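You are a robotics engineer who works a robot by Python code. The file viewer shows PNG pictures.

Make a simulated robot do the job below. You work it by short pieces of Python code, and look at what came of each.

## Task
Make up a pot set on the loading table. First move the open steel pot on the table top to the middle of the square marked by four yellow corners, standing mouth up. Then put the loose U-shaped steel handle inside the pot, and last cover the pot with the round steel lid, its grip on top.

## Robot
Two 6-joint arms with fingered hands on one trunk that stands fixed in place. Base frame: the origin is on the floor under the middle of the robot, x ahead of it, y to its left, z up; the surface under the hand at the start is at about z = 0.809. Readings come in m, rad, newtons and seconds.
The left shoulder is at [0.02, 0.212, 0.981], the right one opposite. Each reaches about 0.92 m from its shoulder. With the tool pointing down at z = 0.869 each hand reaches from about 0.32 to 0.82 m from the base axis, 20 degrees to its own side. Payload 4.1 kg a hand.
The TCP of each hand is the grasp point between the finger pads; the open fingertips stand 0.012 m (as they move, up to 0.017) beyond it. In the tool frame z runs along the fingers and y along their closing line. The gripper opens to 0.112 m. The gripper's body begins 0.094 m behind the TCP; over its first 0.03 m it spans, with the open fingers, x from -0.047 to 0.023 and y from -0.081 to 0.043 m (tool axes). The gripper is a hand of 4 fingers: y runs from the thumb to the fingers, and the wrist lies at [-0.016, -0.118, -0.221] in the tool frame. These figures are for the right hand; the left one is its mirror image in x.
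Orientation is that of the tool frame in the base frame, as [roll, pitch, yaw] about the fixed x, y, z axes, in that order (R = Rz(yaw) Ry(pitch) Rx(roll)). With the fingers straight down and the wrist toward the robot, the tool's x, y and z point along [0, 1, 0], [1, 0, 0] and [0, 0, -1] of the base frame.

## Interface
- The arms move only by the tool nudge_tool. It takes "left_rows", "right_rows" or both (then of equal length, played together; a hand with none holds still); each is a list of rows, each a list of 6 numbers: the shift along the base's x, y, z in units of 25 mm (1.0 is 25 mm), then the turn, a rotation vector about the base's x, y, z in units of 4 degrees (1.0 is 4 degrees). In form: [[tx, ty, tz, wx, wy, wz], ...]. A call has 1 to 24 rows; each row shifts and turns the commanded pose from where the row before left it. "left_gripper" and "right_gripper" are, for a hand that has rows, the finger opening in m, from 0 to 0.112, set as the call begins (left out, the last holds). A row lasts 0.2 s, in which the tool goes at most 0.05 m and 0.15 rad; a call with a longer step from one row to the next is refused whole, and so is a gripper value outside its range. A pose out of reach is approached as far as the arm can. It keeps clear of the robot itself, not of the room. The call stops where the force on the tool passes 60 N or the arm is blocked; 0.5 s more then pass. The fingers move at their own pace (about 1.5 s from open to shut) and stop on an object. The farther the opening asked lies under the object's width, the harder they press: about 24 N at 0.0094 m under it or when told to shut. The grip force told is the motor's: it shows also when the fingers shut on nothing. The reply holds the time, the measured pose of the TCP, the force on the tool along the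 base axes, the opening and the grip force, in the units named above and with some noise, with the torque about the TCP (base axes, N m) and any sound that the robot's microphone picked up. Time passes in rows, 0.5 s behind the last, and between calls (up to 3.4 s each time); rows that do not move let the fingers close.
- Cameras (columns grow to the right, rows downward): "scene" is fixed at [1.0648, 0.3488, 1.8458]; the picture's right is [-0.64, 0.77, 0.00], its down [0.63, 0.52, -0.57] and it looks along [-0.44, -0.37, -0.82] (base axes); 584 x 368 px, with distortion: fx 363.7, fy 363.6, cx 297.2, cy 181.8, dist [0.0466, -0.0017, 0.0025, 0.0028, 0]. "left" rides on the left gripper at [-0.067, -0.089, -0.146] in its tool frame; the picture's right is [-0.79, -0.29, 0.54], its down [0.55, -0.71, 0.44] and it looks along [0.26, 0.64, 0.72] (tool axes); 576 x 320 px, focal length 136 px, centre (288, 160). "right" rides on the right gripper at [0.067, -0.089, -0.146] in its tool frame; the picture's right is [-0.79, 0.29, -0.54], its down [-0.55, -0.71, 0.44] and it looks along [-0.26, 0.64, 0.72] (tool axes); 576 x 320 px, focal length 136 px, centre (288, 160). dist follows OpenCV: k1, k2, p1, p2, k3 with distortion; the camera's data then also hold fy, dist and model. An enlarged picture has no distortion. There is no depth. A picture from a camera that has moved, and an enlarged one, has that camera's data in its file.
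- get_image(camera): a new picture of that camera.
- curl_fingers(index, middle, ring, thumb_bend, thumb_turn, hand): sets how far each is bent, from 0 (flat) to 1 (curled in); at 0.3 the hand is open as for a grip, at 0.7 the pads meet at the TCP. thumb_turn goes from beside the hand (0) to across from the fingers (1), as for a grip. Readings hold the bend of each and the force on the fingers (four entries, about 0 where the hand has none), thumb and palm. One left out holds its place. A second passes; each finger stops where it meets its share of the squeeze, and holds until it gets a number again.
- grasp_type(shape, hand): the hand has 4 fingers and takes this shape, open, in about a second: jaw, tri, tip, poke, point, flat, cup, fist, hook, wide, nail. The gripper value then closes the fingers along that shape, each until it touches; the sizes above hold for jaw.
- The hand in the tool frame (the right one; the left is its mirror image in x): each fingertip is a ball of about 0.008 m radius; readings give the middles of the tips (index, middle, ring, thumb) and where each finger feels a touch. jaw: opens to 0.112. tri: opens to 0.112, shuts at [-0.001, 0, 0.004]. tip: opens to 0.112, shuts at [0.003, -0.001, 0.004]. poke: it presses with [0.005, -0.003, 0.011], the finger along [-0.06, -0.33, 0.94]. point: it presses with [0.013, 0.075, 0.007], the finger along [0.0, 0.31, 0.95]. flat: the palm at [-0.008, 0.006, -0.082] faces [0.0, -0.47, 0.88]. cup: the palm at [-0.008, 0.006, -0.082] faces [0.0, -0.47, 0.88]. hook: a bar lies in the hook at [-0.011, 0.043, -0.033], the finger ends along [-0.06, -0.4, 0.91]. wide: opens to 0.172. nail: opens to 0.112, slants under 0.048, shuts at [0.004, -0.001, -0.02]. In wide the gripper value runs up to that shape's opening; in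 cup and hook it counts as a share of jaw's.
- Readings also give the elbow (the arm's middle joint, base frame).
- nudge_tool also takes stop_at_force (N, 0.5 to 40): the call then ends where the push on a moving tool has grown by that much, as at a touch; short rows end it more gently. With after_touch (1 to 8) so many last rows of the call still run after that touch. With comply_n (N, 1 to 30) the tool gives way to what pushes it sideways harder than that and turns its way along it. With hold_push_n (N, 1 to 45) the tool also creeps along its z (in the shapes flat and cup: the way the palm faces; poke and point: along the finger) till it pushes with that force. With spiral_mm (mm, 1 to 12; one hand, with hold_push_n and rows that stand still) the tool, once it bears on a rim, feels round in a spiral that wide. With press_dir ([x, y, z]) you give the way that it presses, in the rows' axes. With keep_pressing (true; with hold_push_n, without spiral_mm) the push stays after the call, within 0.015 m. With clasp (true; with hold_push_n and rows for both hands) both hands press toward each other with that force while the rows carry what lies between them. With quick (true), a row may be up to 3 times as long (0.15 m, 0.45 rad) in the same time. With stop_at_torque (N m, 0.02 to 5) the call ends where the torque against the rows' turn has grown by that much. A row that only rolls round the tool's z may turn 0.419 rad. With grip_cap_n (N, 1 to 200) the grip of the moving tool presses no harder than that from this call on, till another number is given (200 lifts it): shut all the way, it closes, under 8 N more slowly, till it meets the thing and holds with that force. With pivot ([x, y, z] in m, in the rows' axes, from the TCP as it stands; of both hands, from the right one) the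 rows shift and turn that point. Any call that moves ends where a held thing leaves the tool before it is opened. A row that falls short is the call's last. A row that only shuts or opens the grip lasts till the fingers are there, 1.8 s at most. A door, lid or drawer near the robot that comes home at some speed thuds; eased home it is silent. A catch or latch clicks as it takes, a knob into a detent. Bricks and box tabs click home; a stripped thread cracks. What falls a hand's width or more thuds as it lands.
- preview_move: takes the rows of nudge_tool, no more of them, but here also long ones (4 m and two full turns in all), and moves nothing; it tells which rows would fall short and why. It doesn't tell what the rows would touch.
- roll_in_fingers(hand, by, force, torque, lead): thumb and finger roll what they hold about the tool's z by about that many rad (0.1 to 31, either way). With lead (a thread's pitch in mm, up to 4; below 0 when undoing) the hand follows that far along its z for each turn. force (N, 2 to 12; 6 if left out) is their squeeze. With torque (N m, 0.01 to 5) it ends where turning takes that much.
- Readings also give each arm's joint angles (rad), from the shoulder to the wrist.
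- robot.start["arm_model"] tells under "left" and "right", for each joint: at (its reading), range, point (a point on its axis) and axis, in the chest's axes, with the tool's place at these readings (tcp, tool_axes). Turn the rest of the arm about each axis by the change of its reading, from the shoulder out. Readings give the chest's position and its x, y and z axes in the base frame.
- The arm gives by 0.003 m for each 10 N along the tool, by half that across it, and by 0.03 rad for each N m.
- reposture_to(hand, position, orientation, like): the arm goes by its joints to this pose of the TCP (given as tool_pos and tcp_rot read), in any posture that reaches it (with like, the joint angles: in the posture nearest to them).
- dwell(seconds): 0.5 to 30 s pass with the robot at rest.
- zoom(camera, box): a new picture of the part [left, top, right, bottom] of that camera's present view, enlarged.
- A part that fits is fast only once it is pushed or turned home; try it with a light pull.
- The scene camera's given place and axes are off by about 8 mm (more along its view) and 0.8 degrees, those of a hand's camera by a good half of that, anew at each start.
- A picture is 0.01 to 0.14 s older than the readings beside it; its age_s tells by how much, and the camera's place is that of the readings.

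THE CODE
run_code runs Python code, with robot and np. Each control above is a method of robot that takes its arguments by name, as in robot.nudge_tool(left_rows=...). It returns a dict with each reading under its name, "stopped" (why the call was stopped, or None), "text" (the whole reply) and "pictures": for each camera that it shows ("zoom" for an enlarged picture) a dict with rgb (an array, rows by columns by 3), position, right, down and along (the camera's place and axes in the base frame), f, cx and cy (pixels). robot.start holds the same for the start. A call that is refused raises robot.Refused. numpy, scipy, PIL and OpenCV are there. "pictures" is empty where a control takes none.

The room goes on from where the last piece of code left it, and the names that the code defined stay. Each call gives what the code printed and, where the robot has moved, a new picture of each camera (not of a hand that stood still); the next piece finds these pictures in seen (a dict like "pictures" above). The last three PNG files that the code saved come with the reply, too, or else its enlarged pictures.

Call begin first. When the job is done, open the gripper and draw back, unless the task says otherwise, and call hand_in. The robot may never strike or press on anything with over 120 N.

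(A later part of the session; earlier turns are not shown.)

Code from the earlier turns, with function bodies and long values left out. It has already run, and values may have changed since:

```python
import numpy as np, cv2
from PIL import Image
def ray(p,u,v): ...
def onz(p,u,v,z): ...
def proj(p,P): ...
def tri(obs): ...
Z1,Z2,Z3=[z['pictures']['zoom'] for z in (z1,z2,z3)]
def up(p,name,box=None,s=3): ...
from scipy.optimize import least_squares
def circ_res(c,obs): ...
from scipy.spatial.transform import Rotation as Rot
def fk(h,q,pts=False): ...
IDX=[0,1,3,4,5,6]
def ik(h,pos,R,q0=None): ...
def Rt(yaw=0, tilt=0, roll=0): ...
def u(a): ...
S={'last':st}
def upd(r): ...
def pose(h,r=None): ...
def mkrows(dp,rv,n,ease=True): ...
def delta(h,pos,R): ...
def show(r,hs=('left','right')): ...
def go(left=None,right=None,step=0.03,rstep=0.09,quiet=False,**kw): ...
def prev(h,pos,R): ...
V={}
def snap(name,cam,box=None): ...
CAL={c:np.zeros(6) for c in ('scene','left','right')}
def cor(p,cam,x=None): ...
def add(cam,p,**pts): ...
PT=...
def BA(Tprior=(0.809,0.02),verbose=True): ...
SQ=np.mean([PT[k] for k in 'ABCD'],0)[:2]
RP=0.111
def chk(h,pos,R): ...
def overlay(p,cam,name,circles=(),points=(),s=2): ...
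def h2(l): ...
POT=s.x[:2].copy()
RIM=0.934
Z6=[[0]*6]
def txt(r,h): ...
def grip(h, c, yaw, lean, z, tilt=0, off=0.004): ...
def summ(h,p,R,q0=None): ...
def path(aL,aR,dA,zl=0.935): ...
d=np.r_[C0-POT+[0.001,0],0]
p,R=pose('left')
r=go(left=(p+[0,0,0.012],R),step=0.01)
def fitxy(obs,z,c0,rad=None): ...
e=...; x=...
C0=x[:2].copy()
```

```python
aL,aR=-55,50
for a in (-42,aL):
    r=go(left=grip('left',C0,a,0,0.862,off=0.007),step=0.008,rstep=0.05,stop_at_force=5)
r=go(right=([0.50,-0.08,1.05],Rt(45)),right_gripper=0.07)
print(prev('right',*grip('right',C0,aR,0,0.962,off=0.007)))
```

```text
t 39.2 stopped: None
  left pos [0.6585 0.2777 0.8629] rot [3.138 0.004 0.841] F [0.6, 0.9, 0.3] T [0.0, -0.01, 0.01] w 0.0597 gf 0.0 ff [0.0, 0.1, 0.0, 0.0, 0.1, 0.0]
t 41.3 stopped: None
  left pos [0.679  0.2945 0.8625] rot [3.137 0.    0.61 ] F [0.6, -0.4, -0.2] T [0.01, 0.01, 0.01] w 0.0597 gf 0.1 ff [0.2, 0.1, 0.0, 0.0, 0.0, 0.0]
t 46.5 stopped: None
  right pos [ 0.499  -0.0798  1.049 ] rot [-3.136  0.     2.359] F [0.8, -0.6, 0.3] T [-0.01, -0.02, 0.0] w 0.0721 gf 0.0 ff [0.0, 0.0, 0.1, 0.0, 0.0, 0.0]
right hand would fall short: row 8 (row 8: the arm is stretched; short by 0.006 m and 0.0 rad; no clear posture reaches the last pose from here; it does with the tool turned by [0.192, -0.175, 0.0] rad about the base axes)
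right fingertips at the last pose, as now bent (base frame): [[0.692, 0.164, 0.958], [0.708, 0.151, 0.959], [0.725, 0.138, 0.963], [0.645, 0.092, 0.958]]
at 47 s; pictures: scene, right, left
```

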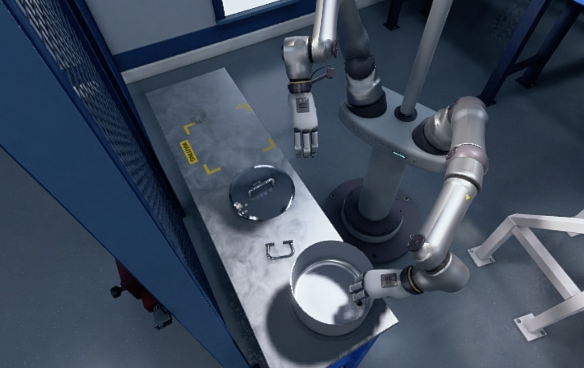

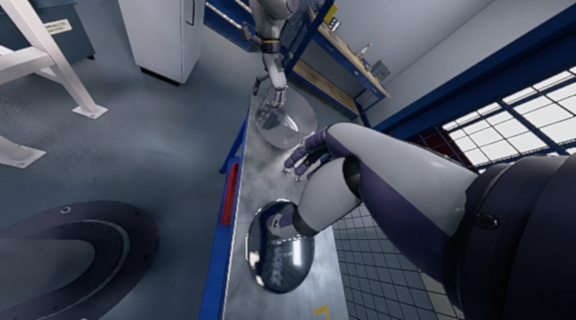

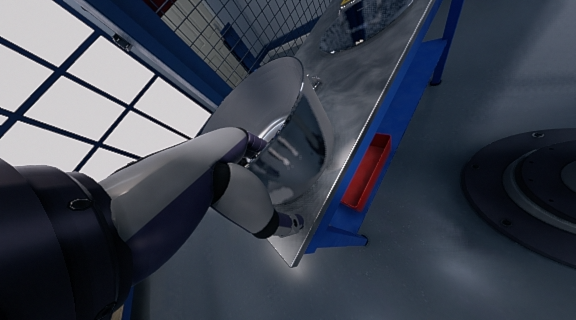

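```python
print(chk('right',*grip('right',C0,aR,0,0.962,off=0.007)))
print(prev('right',*grip('right',C0,38,0,0.965,off=0.007)))
pr,Rr=grip('right',C0,38,0,0.965,off=0.007)
r=go(right=(pr+[-0.05,-0.04,0.03],Rr))
r=go(right=(pr,Rr),step=0.015)
snap('s9a','scene',[250,200,410,368]); overlay(V['s9a'],'scene','o1',[(*C0,RIM,RP)])
snap('r9a','right',[170,60,400,280]); overlay(V['r9a'],'right','o2',[(*C0,RIM,RP)])
```

```text
(array([-0.56,  1.31,  0.  ,  0.24, -0.08,  1.16, -0.37]), np.float64(0.0035))
every row is in reach
right fingertips at the last pose, as now bent (base frame): [[0.685, 0.177, 0.961], [0.698, 0.16, 0.962], [0.711, 0.144, 0.966], [0.623, 0.116, 0.961]]
t 49.2 stopped: None
  right pos [0.6086 0.103  0.9949] rot [ 3.134 -0.001  2.232] F [0.0, -0.7, -0.8] T [0.02, 0.01, 0.01] w 0.0721 gf 0.0 ff [0.0, 0.0, 0.1, 0.0, 0.0, 0.0]
t 51.2 stopped: None
  right pos [0.6553 0.1448 0.9665] rot [-3.139 -0.003  2.234] F [0.1, 0.9, 0.3] T [0.0, 0.03, -0.01] w 0.0721 gf 0.1 ff [0.1, 0.1, 0.1, 0.0, 0.0, 0.0]
at 51 s; pictures: scene, right, o1.png, r9a.png, o2.png
```

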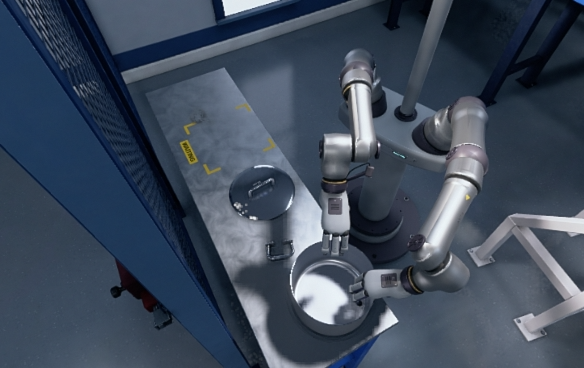

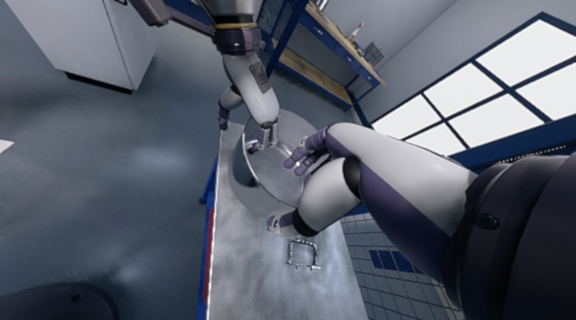

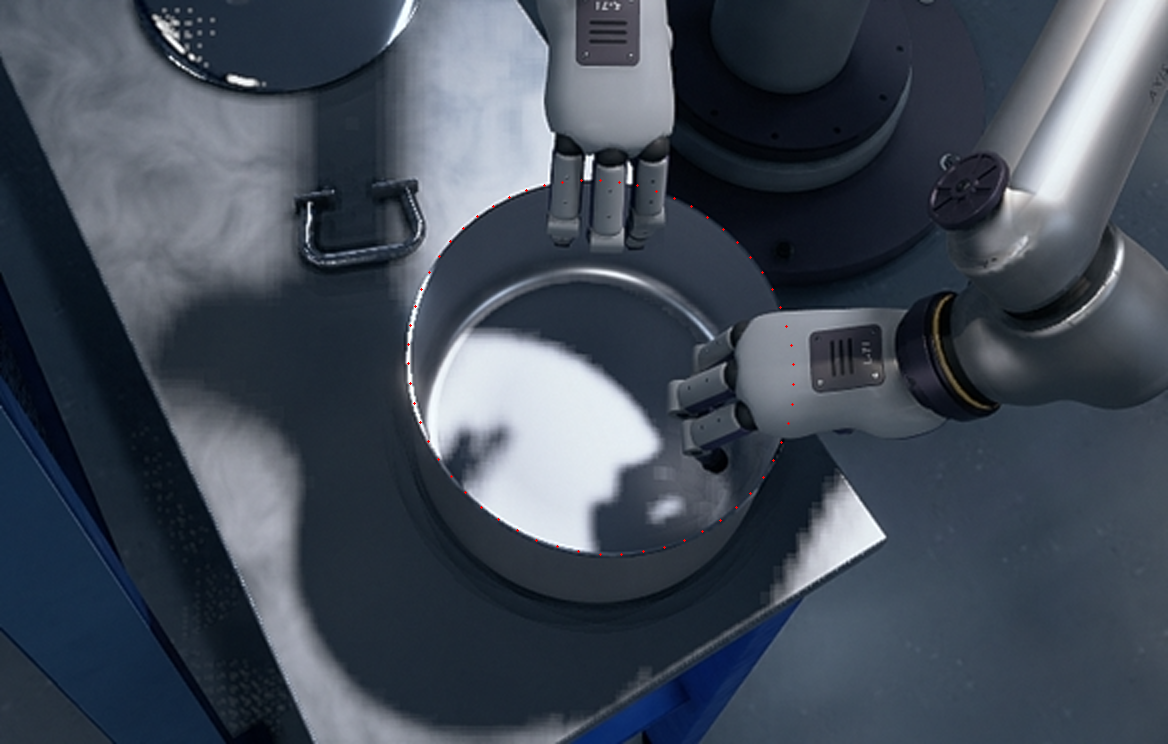

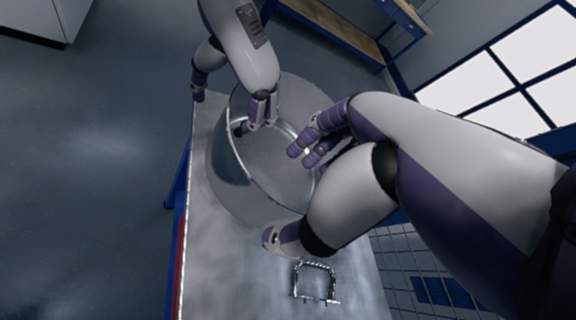

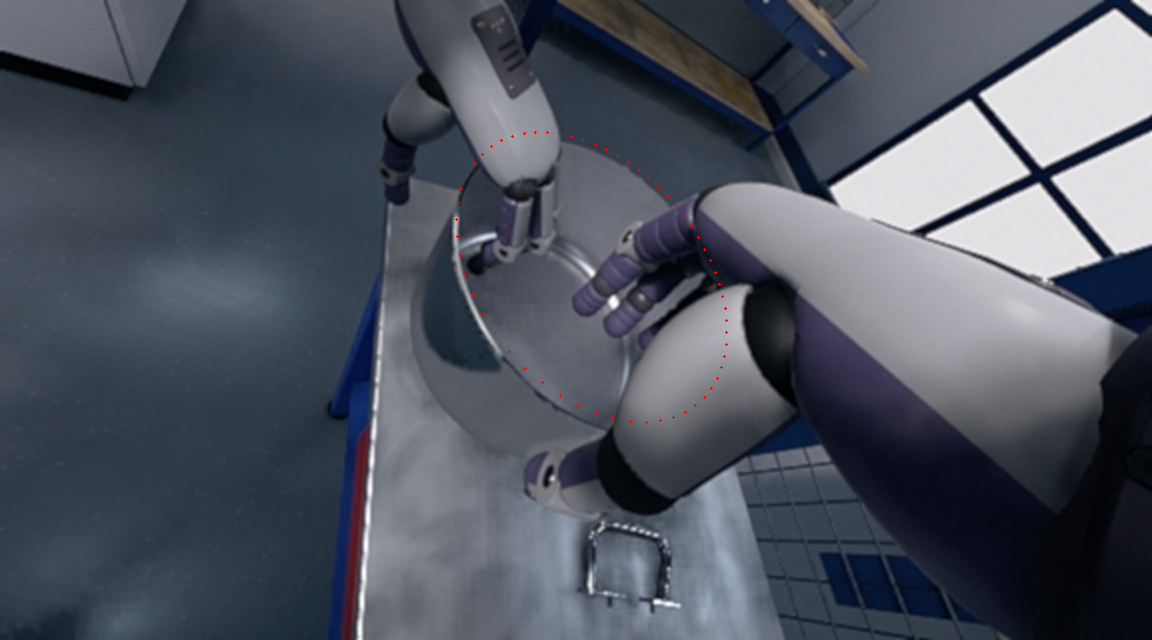

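```python
aR=49
r=go(right=grip('right',C0,38,0,0.885,off=0.007),step=0.012,stop_at_force=4)
if not r['stopped']:
    r=go(right=grip('right',C0,aR,0,0.865,off=0.007),step=0.008,rstep=0.05,stop_at_force=4)
if not r['stopped']:
    r=go(right=grip('right',C0,aR,0,0.842,off=0.007),step=0.002,stop_at_force=3)
    r=go(left=grip('left',C0,aL,0,0.842,off=0.007),step=0.002,stop_at_force=3)
snap('s10a','scene',[250,200,410,368]); overlay(V['s10a'],'scene','o1',[(*C0,RIM,RP)])
```

```text
t 55.1 stopped: None
  right pos [0.6551 0.1437 0.8841] rot [-3.139 -0.003  2.234] F [0.0, -0.1, -0.1] T [-0.02, 0.01, 0.0] w 0.0721 gf 0.0 ff [0.0, 0.0, 0.1, 0.0, 0.0, 0.0]
t 57.0 stopped: None
  right pos [0.6679 0.1285 0.8657] rot [3.135 0.009 2.43 ] F [-0.2, -0.2, 0.0] T [-0.04, -0.04, 0.04] w 0.0721 gf 0.0 ff [0.0, 0.1, 0.0, 0.1, 0.0, 0.1]
t 60.5 stopped: stopped in row 15 (right hand): the force on the tool changed by as much as was asked; the commanded pose now lies on the row's line, as far along as the tool got
  right pos [0.6703 0.1273 0.8446] rot [-3.141  0.001  2.424] F [0.3, 0.0, 0.8] T [0.0, 0.03, 0.03] w 0.0721 gf 0.0 ff [0.1, 0.1, 0.1, 0.0, 0.0, 1.5]
t 62.8 stopped: stopped in row 9 (left hand): the force on the tool changed by as much as was asked; the commanded pose now lies on the row's line, as far along as the tool got
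  left pos [0.6795 0.2941 0.8531] rot [ 3.138 -0.001  0.61 ] F [-0.2, -0.7, 1.4] T [0.06, -0.08, -0.02] w 0.0597 gf 0.1 ff [0.0, 0.0, 0.0, 0.0, 0.0, 1.6]
at 63 s; pictures: scene, right, left, s10a.png, o1.png
```

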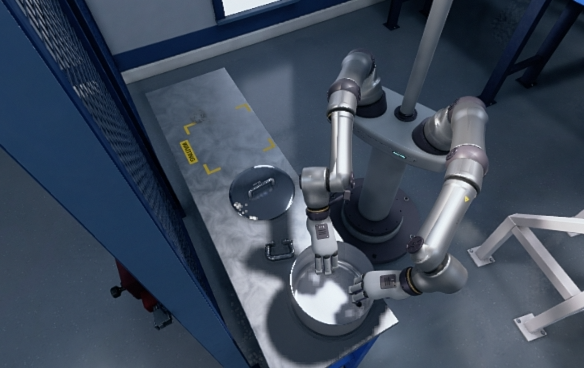

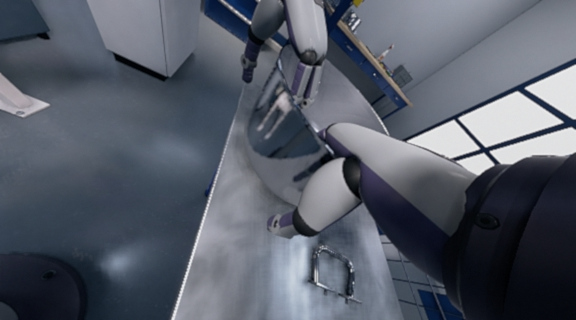

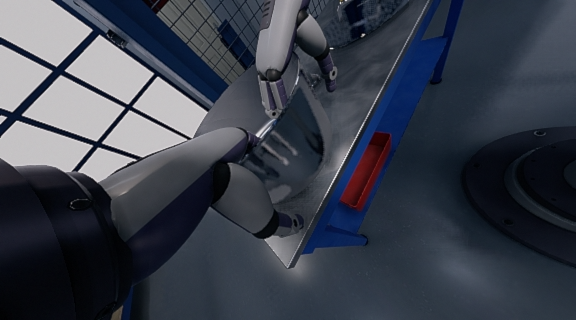

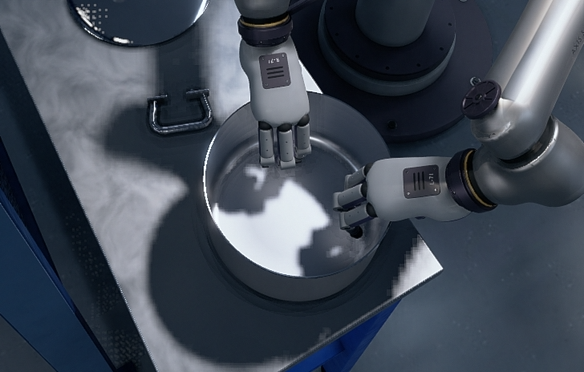

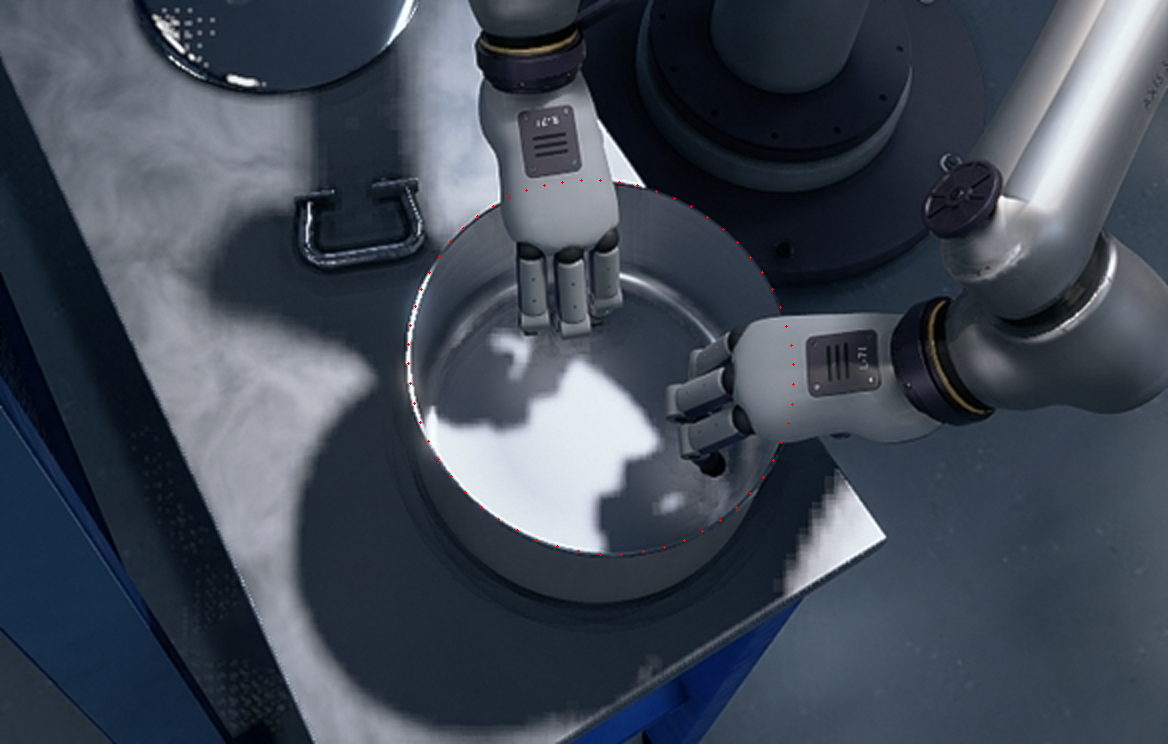

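```python
r=upd(robot.nudge_tool(left_rows=[[0,0,0.1,0,0,0]]+Z6*9,right_rows=[[0,0,0.3,0,0,0]]+Z6*9,left_gripper=0.005,right_gripper=0.005)); show(r)
for h in ('right','left'):
    r=upd(robot.nudge_tool(**{h+'_rows':[[0,0,-0.05,0,0,0]]*12},stop_at_force=3)); show(r,[h])
r=upd(robot.nudge_tool(left_rows=Z6*6,right_rows=Z6*6,left_gripper=0.0,right_gripper=0.0)); show(r)
snap('s11a','scene',[250,200,410,368]); overlay(V['s11a'],'scene','o1',[(*C0,RIM,RP)])
```

```text
t 65.2 stopped: None
  left pos [0.6797 0.2928 0.8549] rot [3.137 0.    0.61 ] F [2.1, -3.0, 0.4] T [-0.04, 0.0, -0.04] w 0.0072 gf 9.1 ff [5.9, 1.2, 1.3, 0.1, 5.6, 0.0]
  right pos [0.6697 0.1279 0.8532] rot [-3.141  0.001  2.427] F [-1.2, -1.1, -0.1] T [0.02, 0.0, 0.08] w 0.0067 gf 6.7 ff [1.7, 0.2, 2.1, 0.1, 5.6, 0.0]
t 66.8 stopped: stopped in row 6 (right hand): the force on the tool changed by as much as was asked; the commanded pose now lies on the row's line, as far along as the tool got
  right pos [0.6704 0.1272 0.8484] rot [3.141 0.002 2.426] F [0.4, 0.5, 1.7] T [0.0, 0.0, 0.1] w 0.0063 gf 5.7 ff [1.1, 0.4, 2.7, 0.0, 3.2, 0.0]
t 68.3 stopped: stopped in row 5 (left hand): the held thing left the tool; the commanded pose is now the measured one
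  left pos [0.6793 0.2918 0.8513] rot [3.138 0.    0.61 ] F [1.5, -1.0, -0.8] T [0.0, 0.04, -0.08] w 0.0043 gf 0.1 ff [0.0, 0.1, 1.4, 0.0, 0.0, 0.0]
t 70.0 stopped: None
  left pos [0.6794 0.2916 0.851 ] rot [ 3.138 -0.001  0.608] F [0.1, -1.4, -0.1] T [0.01, -0.05, -0.16] w 0.0001 gf 23.9 ff [12.0, 7.2, 4.7, 0.0, 22.9, 0.1]
  right pos [0.6703 0.1272 0.848 ] rot [-3.14   0.001  2.429] F [-1.4, -1.0, -0.2] T [0.0, -0.04, 0.15] w 0.0005 gf 24.2 ff [11.1, 5.6, 3.7, 0.1, 21.4, 0.2]
at 70 s; pictures: scene, right, left, s11a.png, o1.png
```

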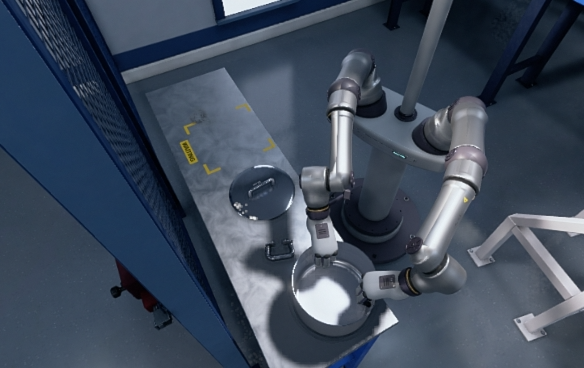

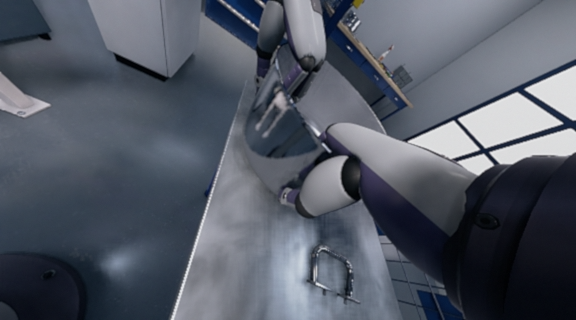

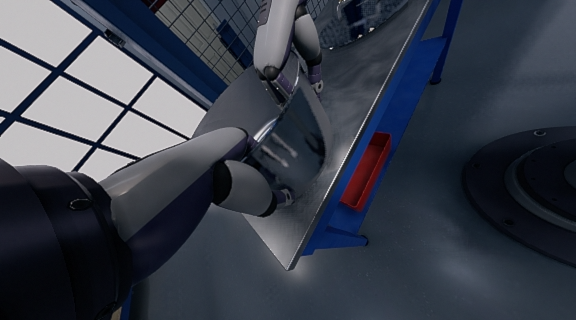

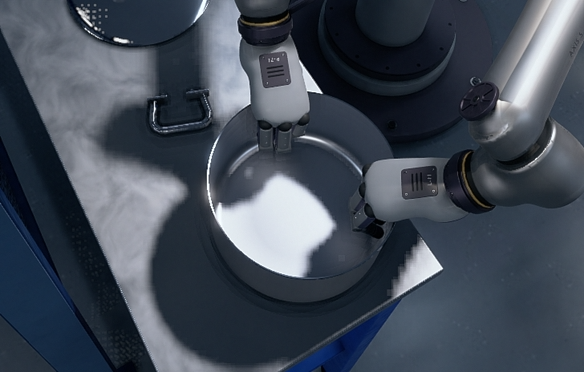

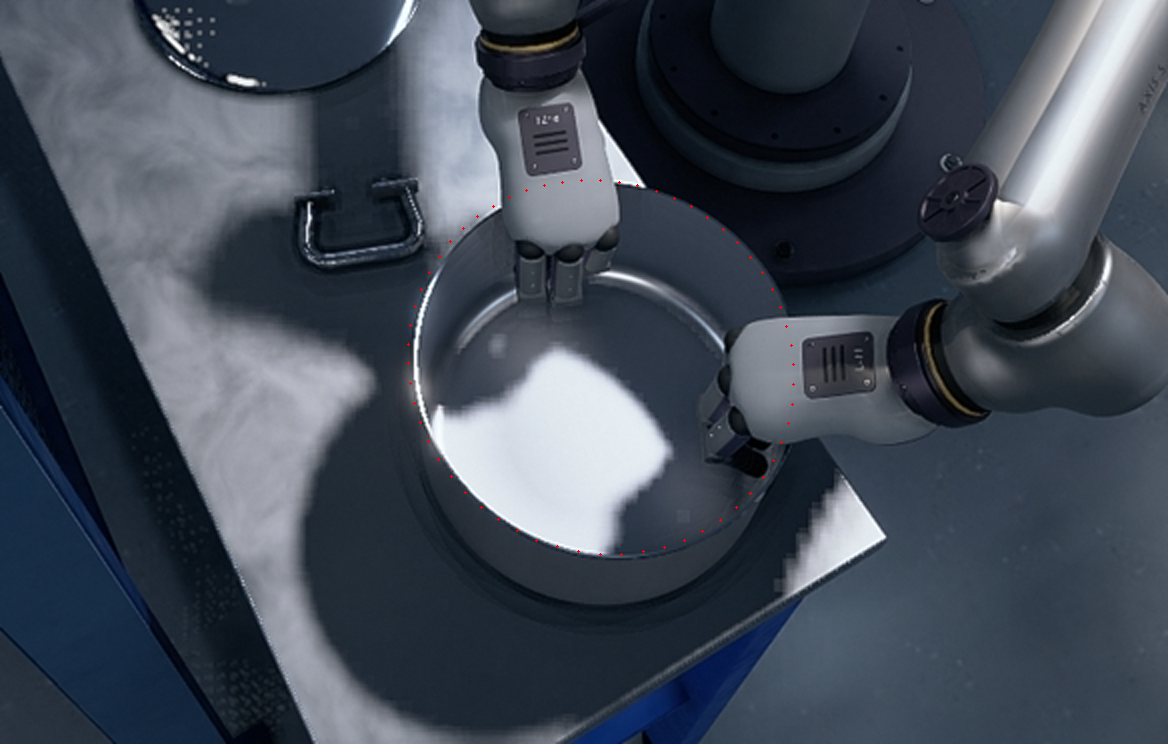

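```python
for h in ('left','right'):
    r=upd(robot.nudge_tool(**{h+'_rows':Z6*4,h+'_gripper':0.016}))
    r=upd(robot.nudge_tool(**{h+'_rows':[[0,0,-0.04,0,0,0]]*8},stop_at_force=3)); show(r,[h])
    r=upd(robot.nudge_tool(**{h+'_rows':Z6*6,h+'_gripper':0.0})); show(r,[h])
PL0,RL0=pose('left');PR0,RR0=pose('right')
rows=mkrows(np.array([-0.004,0,0.025]),np.zeros(3),10)+Z6*4
r=upd(robot.nudge_tool(left_rows=rows,right_rows=rows)); show(r); print(r['left_mean force'],r['right_mean force'])
C1=C0+[-0.002,0.004]
snap('s12a','scene',[250,200,410,368]); overlay(V['s12a'],'scene','o1',[(C1[0]-0.004,C1[1],RIM+0.025,RP)])
```

```text
t 74.1 stopped: stopped in row 8 (left hand): the force on the tool changed by as much as was asked; the commanded pose now lies on the row's line, as far along as the tool got
  left pos [0.6815 0.2915 0.847 ] rot [ 3.14  -0.003  0.611] F [0.2, 0.5, 2.0] T [0.08, -0.03, -0.02] w 0.0149 gf 0.0 ff [0.1, 0.1, 0.1, 0.0, 0.1, 1.8]
t 76.1 stopped: None
  left pos [0.6794 0.2919 0.8469] rot [ 3.139 -0.001  0.609] F [1.4, -1.6, 1.0] T [0.02, 0.04, -0.1] w 0.0 gf 23.8 ff [13.3, 5.2, 2.7, 0.0, 20.9, 2.2]
t 79.3 stopped: stopped in row 4 (right hand): the force on the tool changed by as much as was asked; the commanded pose now lies on the row's line, as far along as the tool got
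  right pos [0.6705 0.1277 0.8455] rot [-3.139  0.004  2.424] F [-0.2, 0.5, 0.8] T [-0.09, 0.04, -0.01] w 0.0178 gf 0.0 ff [0.0, 0.1, 0.0, 0.1, 0.0, 1.7]
t 81.3 stopped: None
  right pos [0.6705 0.1278 0.8452] rot [3.14  0.003 2.429] F [1.5, 1.5, 0.8] T [-0.06, -0.03, 0.19] w 0.0012 gf 24.1 ff [9.6, 7.3, 3.9, 0.1, 19.6, 2.0]
t 84.2 stopped: None
  left pos [0.6752 0.29   0.8698] rot [-3.14   0.007  0.611] F [0.2, -1.1, -5.4] T [-0.03, 0.3, -0.01] w 0.0 gf 23.9 ff [14.3, 3.7, 2.7, 0.0, 20.8, 3.7]
  right pos [0.6664 0.1278 0.8698] rot [-3.13  -0.007  2.424] F [0.4, 1.9, -7.6] T [-0.11, 0.43, 0.07] w 0.0007 gf 24.3 ff [8.4, 6.4, 3.2, 0.1, 20.2, 6.2]
[0.1, -1.52, -4.89] [-0.07, 1.67, -6.35]
at 84 s; pictures: scene, right, left, s12a.png, o1.png
```

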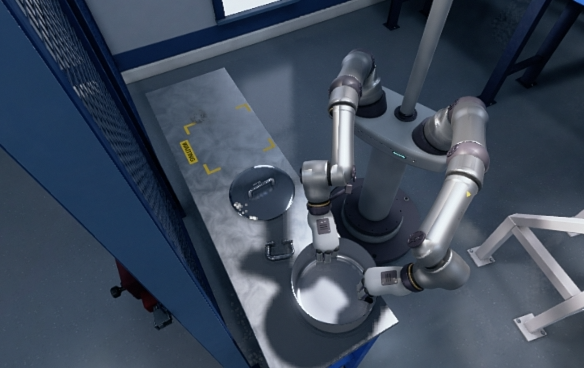

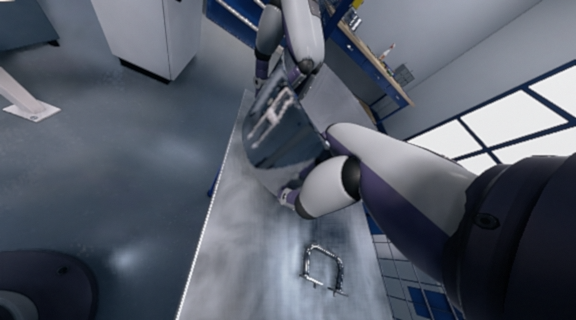

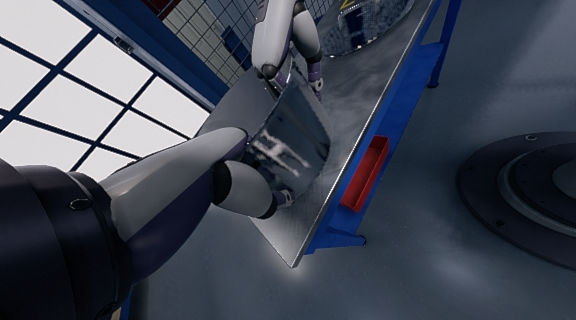

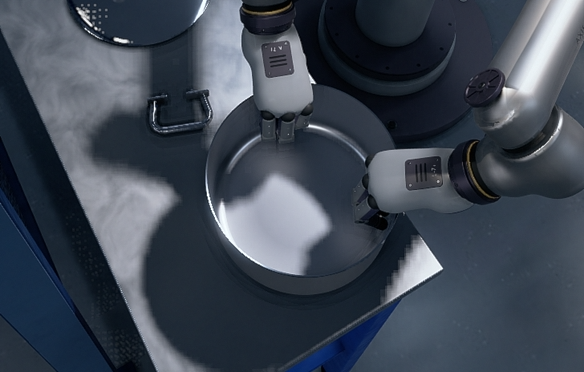

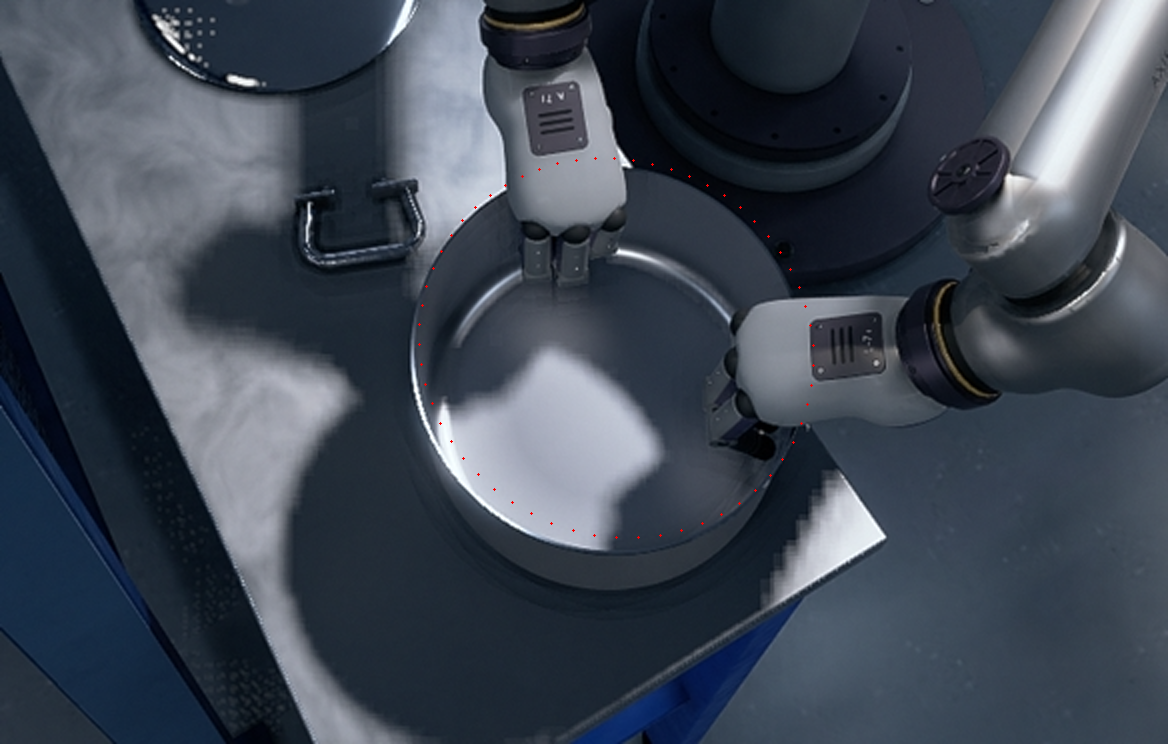

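```python
print('lid grip top',tri([(cor(Z2,'scene'),231,126),(cor(V['r1b'],'right'),373,103)]),tri([(cor(Z2,'scene'),297,91),(cor(V['r1b'],'right'),230,116)]))
def rigid_rows(c,dp,dyaw,n):
    s=np.r_[0,np.cumsum([row[0] for row in mkrows(np.array([0.025,0,0]),np.zeros(3),n)])]
    out={}
    for h in ('left','right'):
        p,_=pose(h); P=[np.r_[c,0]+dp*t+Rot.from_euler('z',dyaw*t,degrees=True).apply(p-np.r_[c,0]) for t in s]
        out[h+'_rows']=[list(np.r_[(P[i+1]-P[i])/0.025,0,0,dyaw*(s[i+1]-s[i])/4]) for i in range(n)]
    return out
C1=np.array([0.745,0.210])
rr=rigid_rows(C1,np.array([-0.035,-0.010,0.072]),0,14)
t=robot.preview_move(**rr)['text'];print(t)
if 'short' not in t:
    r=upd(robot.nudge_tool(**rr)); show(r); C1=C1+[-0.035,-0.010]
    d=np.r_[SQ-C1,0]
    print(robot.preview_move(**rigid_rows(C1,d,-14,24))['text'])
```

```text
lid grip top (array([ 0.6476, -0.1975,  0.8486]), [array([-1.2,  0.1]), array([-2.3, -0.2])]) (array([ 0.5681, -0.1718,  0.8494]), [array([0.1, 0. ]), array([0.1, 0.1])])
every row is in reach
left fingertips at the last pose, as now bent (base frame): [[0.639, 0.273, 0.94], [0.654, 0.282, 0.94], [0.671, 0.289, 0.944], [0.636, 0.288, 0.941]]
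right fingertips at the last pose, as now bent (base frame): [[0.629, 0.124, 0.94], [0.643, 0.114, 0.939], [0.659, 0.104, 0.943], [0.624, 0.11, 0.941]]
t 87.5 stopped: None
  left pos [0.6399 0.2805 0.9426] rot [3.141 0.002 0.612] F [-0.2, -2.6, -4.8] T [0.02, 0.27, -0.06] w 0.0 gf 23.7 ff [14.2, 3.9, 3.2, 0.0, 20.5, 3.7]
  right pos [0.6305 0.1173 0.9439] rot [-3.139  0.002  2.43 ] F [0.8, 2.4, -6.6] T [-0.14, 0.5, 0.08] w 0.0007 gf 24.4 ff [7.9, 6.7, 3.4, 0.0, 19.5, 7.2]
every row is in reach
left fingertips at the last pose, as now bent (base frame): [[0.444, -0.377, 0.94], [0.46, -0.372, 0.94], [0.479, -0.369, 0.944], [0.445, -0.362, 0.941]]
right fingertips at the last pose, as now bent (base frame): [[0.399, -0.519, 0.94], [0.409, -0.532, 0.939], [0.421, -0.546, 0.943], [0.39, -0.531, 0.941]]
at 87 s; pictures: scene, right, left
```

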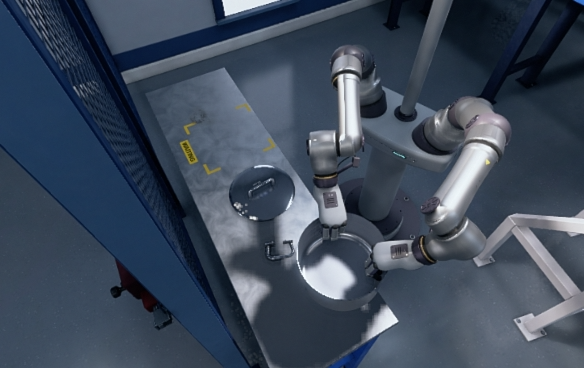

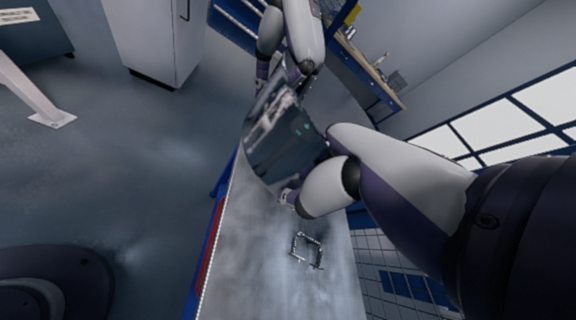

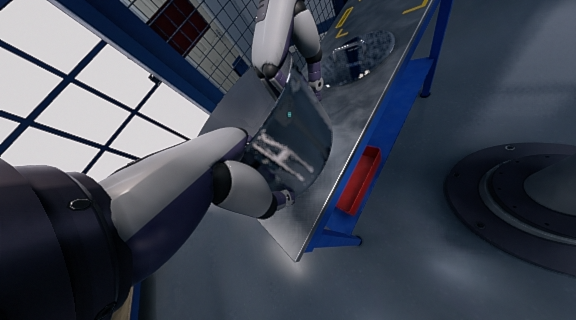

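```python
d=np.r_[SQ-C1,0]
for i in range(3):
    r=upd(robot.nudge_tool(**rigid_rows(C1,d/3,-14/3,22))); show(r); C1=C1+d[:2]/3
    Fz=r['left_wrist_force'][2]+r['right_wrist_force'][2]
    if r['stopped'] or Fz>-8 or max(np.abs(r['left_wrist_force']+r['right_wrist_force']))>16: print('halt');break
snap('s13a','scene',[160,60,310,200]); overlay(V['s13a'],'scene','o1',[(*SQ,RIM+0.095,RP)],[PT[k] for k in 'ABCD'])
```

```text
t 92.3 stopped: None
  left pos [0.5736 0.064  0.9443] rot [-3.141 -0.001  0.53 ] F [-0.2, -2.9, -5.8] T [0.07, 0.27, -0.01] w 0.0 gf 23.8 ff [13.5, 3.6, 3.2, 0.0, 19.9, 3.9]
  right pos [ 0.5519 -0.0986  0.943 ] rot [-3.139 -0.001  2.35 ] F [0.1, 2.7, -6.0] T [-0.03, 0.47, 0.08] w 0.0008 gf 24.5 ff [5.7, 7.4, 3.8, 0.1, 18.2, 6.2]
t 96.9 stopped: None
  left pos [ 0.5102 -0.1527  0.9427] rot [-3.136  0.001  0.45 ] F [1.8, 0.0, -7.1] T [0.2, 0.3, 0.01] w 0.0 gf 23.5 ff [12.4, 3.5, 2.1, 0.1, 20.9, 5.1]
  right pos [ 0.4758 -0.3112  0.9419] rot [ 3.135 -0.002  2.269] F [-1.3, -0.5, -5.6] T [0.09, 0.4, 0.17] w 0.0006 gf 23.6 ff [5.7, 7.9, 4.8, 0.1, 21.3, 5.5]
t 101.8 stopped: None
  left pos [ 0.4452 -0.3677  0.9439] rot [-3.136  0.001  0.36 ] F [0.0, -2.4, -6.0] T [0.24, 0.23, 0.04] w 0.0 gf 23.8 ff [13.7, 3.4, 2.5, 0.1, 19.9, 5.7]
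  right pos [ 0.398  -0.5255  0.9423] rot [ 3.135 -0.001  2.189] F [0.1, 3.3, -5.4] T [0.12, 0.4, 0.19] w 0.0005 gf 23.3 ff [5.0, 9.6, 5.0, 0.1, 20.6, 6.3]
at 102 s; pictures: scene, right, left, s13a.png, o1.png
```

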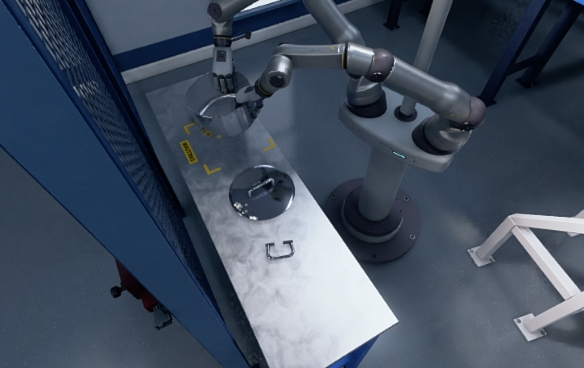

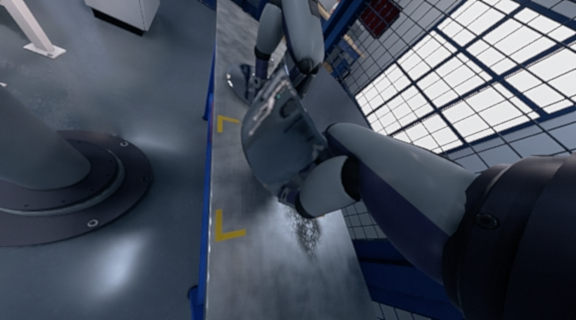

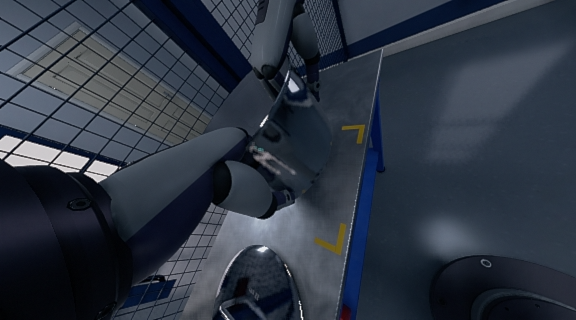

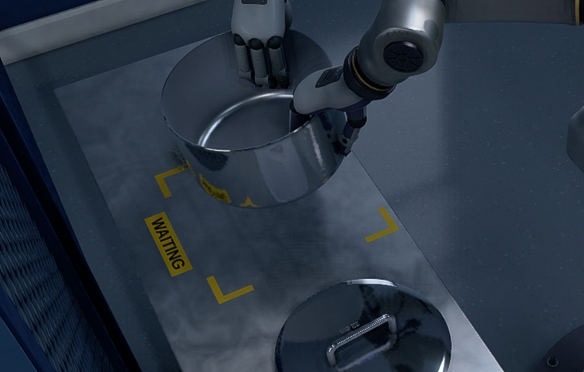

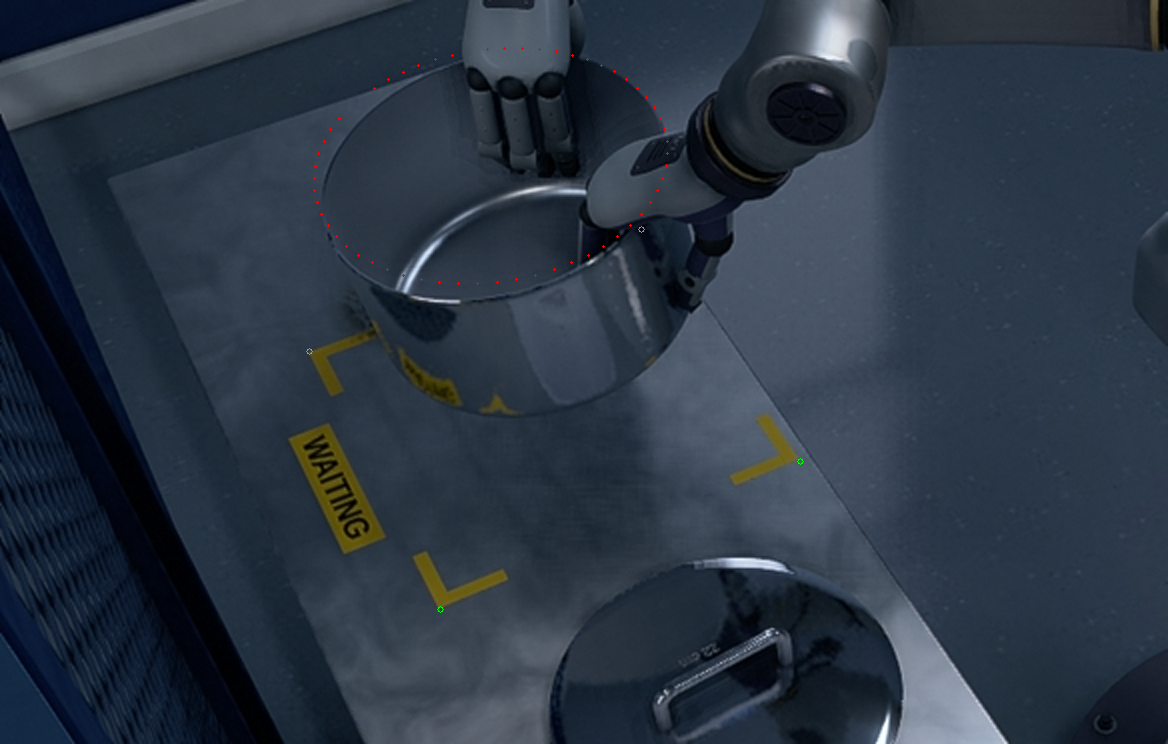

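```python
snap('r13a','right',[170,95,310,260]); snap('l13a','left',[280,110,400,265])
rows=mkrows(np.array([0,0,-0.072]),np.zeros(3),14)+Z6*3
r=upd(robot.nudge_tool(left_rows=rows,right_rows=rows)); show(r)
pl,Rl=pose('left');pr,Rr=pose('right')
m=(pl[:2]+pr[:2])/2; ch=pl[:2]-pr[:2]; n=np.array([ch[1],-ch[0]])/np.linalg.norm(ch)
print('centre from pinches',m+n*np.sqrt(0.1105**2-(np.linalg.norm(ch)/2)**2),SQ)
```

```text
t 105.2 stopped: None
  left pos [ 0.4467 -0.3691  0.8706] rot [-3.138  0.003  0.362] F [0.4, -0.6, -5.3] T [0.14, 0.31, 0.04] w 0.0 gf 23.8 ff [13.2, 3.5, 2.5, 0.0, 20.6, 5.1]
  right pos [ 0.398  -0.5267  0.8716] rot [ 3.14  -0.001  2.182] F [-1.0, 0.6, -6.0] T [0.05, 0.42, 0.19] w 0.0005 gf 23.9 ff [4.9, 8.9, 4.6, 0.1, 21.4, 6.2]
centre from pinches [ 0.4926 -0.4696] [ 0.4951 -0.4649]
at 105 s; pictures: scene, right, left, r13a.png, l13a.png
```

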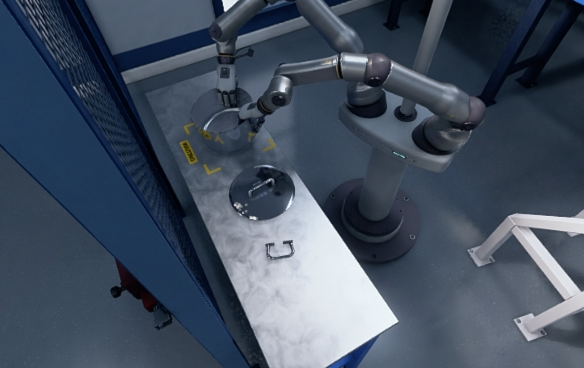

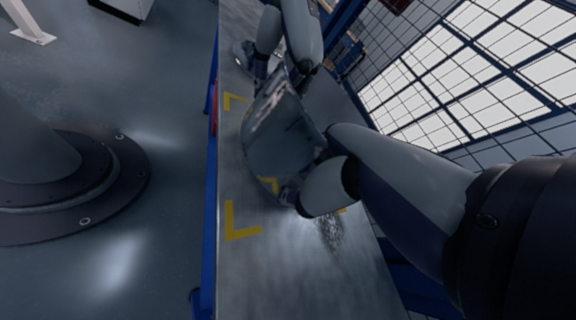

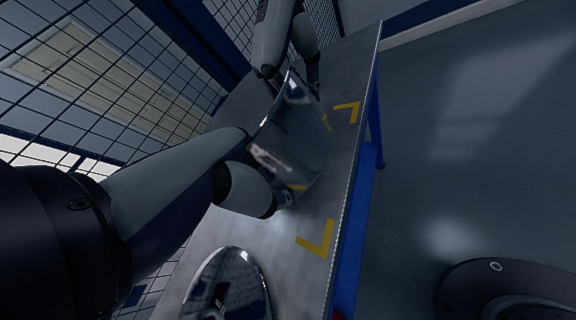

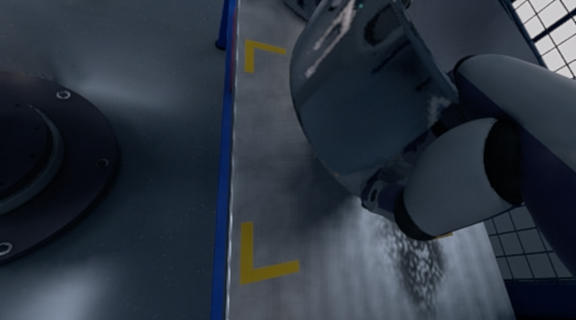

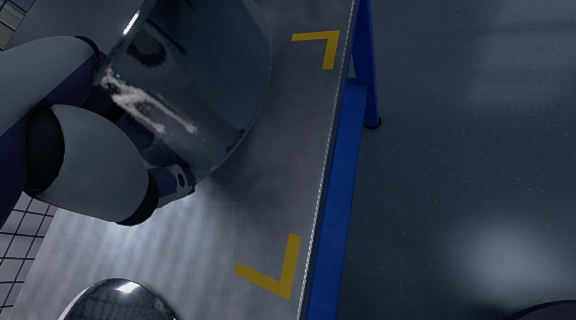

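```python
add('right',V['r13a'],B=(240,285),C=(246,39))
add('left',V['l13a'],B=(339,30),C=(289,299))
add('left',V['l3a'],TC=(222,307.5),h1=(408,32.5),h2=(422,54))
add('left',V['l5a'],TC=(212,297.5),h1=(340,23.5),h2=(353,38))
add('right',V['r9a'],h1=(327,306),h2=(304.5,303.5))
T=BA()
SQ=np.mean([PT[k] for k in 'ABCD'],0)[:2];print(SQ)
snap('r14a','right',[170,80,310,260]); snap('l14a','left',[270,90,390,275])
```

```text
{'scene': array([ 0.0001, -0.0007, -0.0007,  0.007 , -0.0003,  0.0071]), 'left': array([ 0.0029, -0.0028, -0.0011,  0.0093, -0.0024, -0.003 ]), 'right': array([-0.0018, -0.0018, -0.0005,  0.0005,  0.0089, -0.0022])}
{'A': array([ 0.5697, -0.6413,  0.8083]), 'B': array([ 0.3211, -0.5419,  0.8084]), 'C': array([ 0.4212, -0.2917,  0.8086]), 'D': array([ 0.67  , -0.3908,  0.8083]), 'TC': array([0.682 , 0.3847, 0.8083]), 'h1': array([ 0.7262, -0.0338,  0.8201]), 'h2': array([ 0.6961, -0.0075,  0.8197])}
T 0.8083729445989638
[ 0.4 -0.4 -0.8 -0.1 -0.2  0.3  0.5 -0.1 -0.1  0.4  0.5 -2.7  0.2 -0.5
  0.4 -0.4  0.8 -0.6 -0.5  0.2  0.4 -0.2  0.  -0.4 -0.4 -0.   0.1 -1.2
  0.3  0.8 -0.6  1.4  0.1  0.6  1.2  2.7 -1.  -0.2 -0.2 -0.5 -0.3 -0.4
  0.2 -0.5  0.3 -0.1 -0.1 -0.2  0.3  0.1 -0.1 -0.1 -0.5  0.1 -1.2  0.5
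  0.3  0.9  0.4  0.5  0.3  0.1 -0.4 -0.2 -0.4  0.1  0.1 -0.6  0.6 -0.3
  0.5  0.5 -1.1  0.1 -0.  -0.2]
[ 0.4955 -0.4664]
at 105 s; pictures: r14a.png, l14a.png
```

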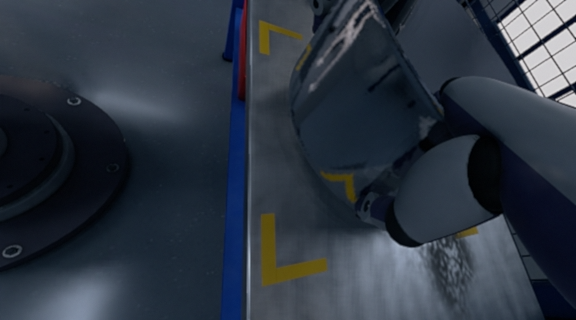

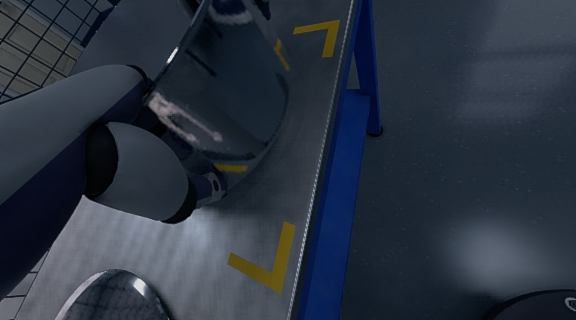

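```python
add('right',V['r14a'],B=(262,286),C=(259,19))
add('left',V['l14a'],B=(339,20),C=(281,293))
T=BA((0.809,0.001),False); SQ=np.mean([PT[k] for k in 'ABCD'],0)[:2];print(T,SQ,CAL)
d=np.r_[SQ-[0.4926,-0.4696],-0.006]
rows=mkrows(d,np.zeros(3),5)
r=upd(robot.nudge_tool(left_rows=rows,right_rows=rows))
for i in range(7):
    rows=[[0,0,-0.05,0,0,0]]*3+Z6*3
    r=upd(robot.nudge_tool(left_rows=rows,right_rows=rows))
    Fl,Fr=r['left_mean force'],r['right_mean force']
    print(r['left_tool_pos'][2],r['right_tool_pos'][2],Fl,Fr,r['stopped'])
    if Fl[2]+Fr[2]>-1.5: break
show(r)
```

```text
0.8089316603619661 [ 0.4956 -0.4666] {'scene': array([ 0.0001, -0.0009, -0.0007,  0.0071, -0.0005,  0.0071]), 'left': array([ 0.0037, -0.0039, -0.0018,  0.0088, -0.0043, -0.0017]), 'right': array([-0.0013, -0.0019, -0.0005,  0.0005,  0.0086, -0.002 ])}
0.8628 0.8613 [0.37, 1.56, -4.08] [-1.11, -0.59, -2.75] None
0.8606 0.8576 [1.89, -1.78, -3.93] [-2.33, 0.56, -1.51] None
0.8574 0.856 [0.37, 1.39, -2.62] [-0.88, -0.63, -2.57] None
0.8526 0.853 [-0.09, 1.63, -2.44] [-1.54, 0.12, -2.17] None
0.8485 0.8484 [0.55, 0.64, -2.77] [-3.4, -0.99, -0.82] None
0.8482 0.8483 [1.15, -0.13, 1.48] [-4.64, -0.02, 7.43] None
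t 114.1 stopped: None
  left pos [ 0.4504 -0.3662  0.8482] rot [ 3.134 -0.005  0.358] F [1.0, -0.8, 1.8] T [0.0, -0.1, -0.05] w 0.0 gf 24.0 ff [15.0, 5.0, 2.9, 0.0, 22.1, 0.2]
  right pos [ 0.4012 -0.5221  0.8483] rot [3.133 0.016 2.182] F [-5.4, 0.2, 7.1] T [-0.06, -0.07, 0.26] w 0.0005 gf 23.9 ff [5.3, 12.3, 3.8, 0.0, 24.7, 0.1]
at 114 s; pictures: scene, right, left
```

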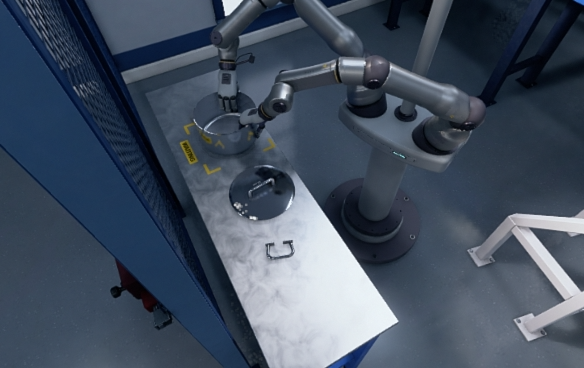

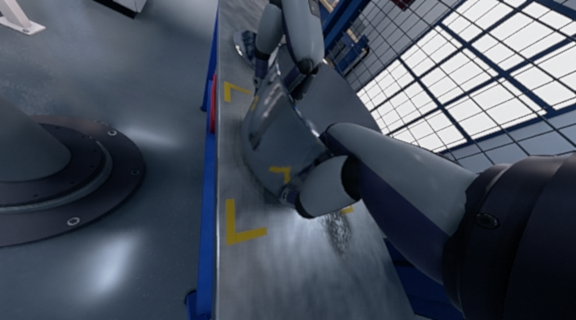

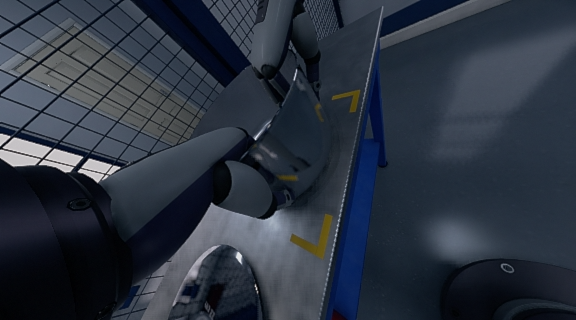

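```python
r=upd(robot.nudge_tool(left_rows=[[0,0,0.03,0,0,0]]+Z6*6,right_rows=[[0,0,0.08,0,0,0]]+Z6*6,left_gripper=0.06,right_gripper=0.06)); show(r)
rows=mkrows(np.array([0,0,0.115]),np.zeros(3),12)
print(robot.preview_move(left_rows=rows,right_rows=rows)['text'])
r=upd(robot.nudge_tool(left_rows=rows,right_rows=rows)); show(r)
snap('s15a','scene',[170,70,290,190]); overlay(V['s15a'],'scene','o1',[(*SQ,RIM,RP),(*SQ,T,RP)],[PT[k] for k in 'ABCD'])
snap('r15a','right',[170,70,370,270]); overlay(V['r15a'],'right','o2',[(*SQ,RIM,RP)],[PT[k] for k in 'ABCD'])
snap('l15a','left',[200,70,400,270]); overlay(V['l15a'],'left','o3',[(*SQ,RIM,RP)],[PT[k] for k in 'ABCD'])
for n in ('o1','o2','o3'): Image.open(n+'.png').save(n+'b.png')
```

```text
t 116.7 stopped: None
  left pos [ 0.4505 -0.3652  0.846 ] rot [3.14  0.    0.364] F [-0.1, -0.5, 2.7] T [0.07, -0.08, -0.03] w 0.0591 gf 0.0 ff [0.1, 0.0, 0.0, 0.0, 0.0, 2.6]
  right pos [ 0.4021 -0.523   0.846 ] rot [-3.138  0.     2.182] F [-1.0, 0.4, 2.2] T [-0.06, 0.04, 0.01] w 0.0585 gf 0.0 ff [0.1, 0.0, 0.0, 0.0, 0.1, 1.4]
every row is in reach
left fingertips at the last pose, as now bent (base frame): [[0.455, -0.404, 0.956], [0.474, -0.397, 0.956], [0.494, -0.391, 0.96], [0.436, -0.329, 0.957]]
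right fingertips at the last pose, as now bent (base frame): [[0.428, -0.494, 0.956], [0.439, -0.511, 0.956], [0.452, -0.527, 0.96], [0.37, -0.545, 0.957]]
t 119.3 stopped: None
  left pos [ 0.4509 -0.365   0.9608] rot [3.14  0.002 0.365] F [0.5, 0.6, -0.3] T [0.03, 0.01, -0.03] w 0.059 gf 0.0 ff [0.0, 0.0, 0.0, 0.0, 0.0, 0.1]
  right pos [ 0.4011 -0.5215  0.9595] rot [-3.14  -0.002  2.182] F [-0.7, -0.4, 0.1] T [-0.03, 0.03, 0.03] w 0.0587 gf 0.1 ff [0.0, 0.0, 0.0, 0.0, 0.0, 0.0]
at 119 s; pictures: scene, right, left, o1b.png, o2b.png, o3b.png
```

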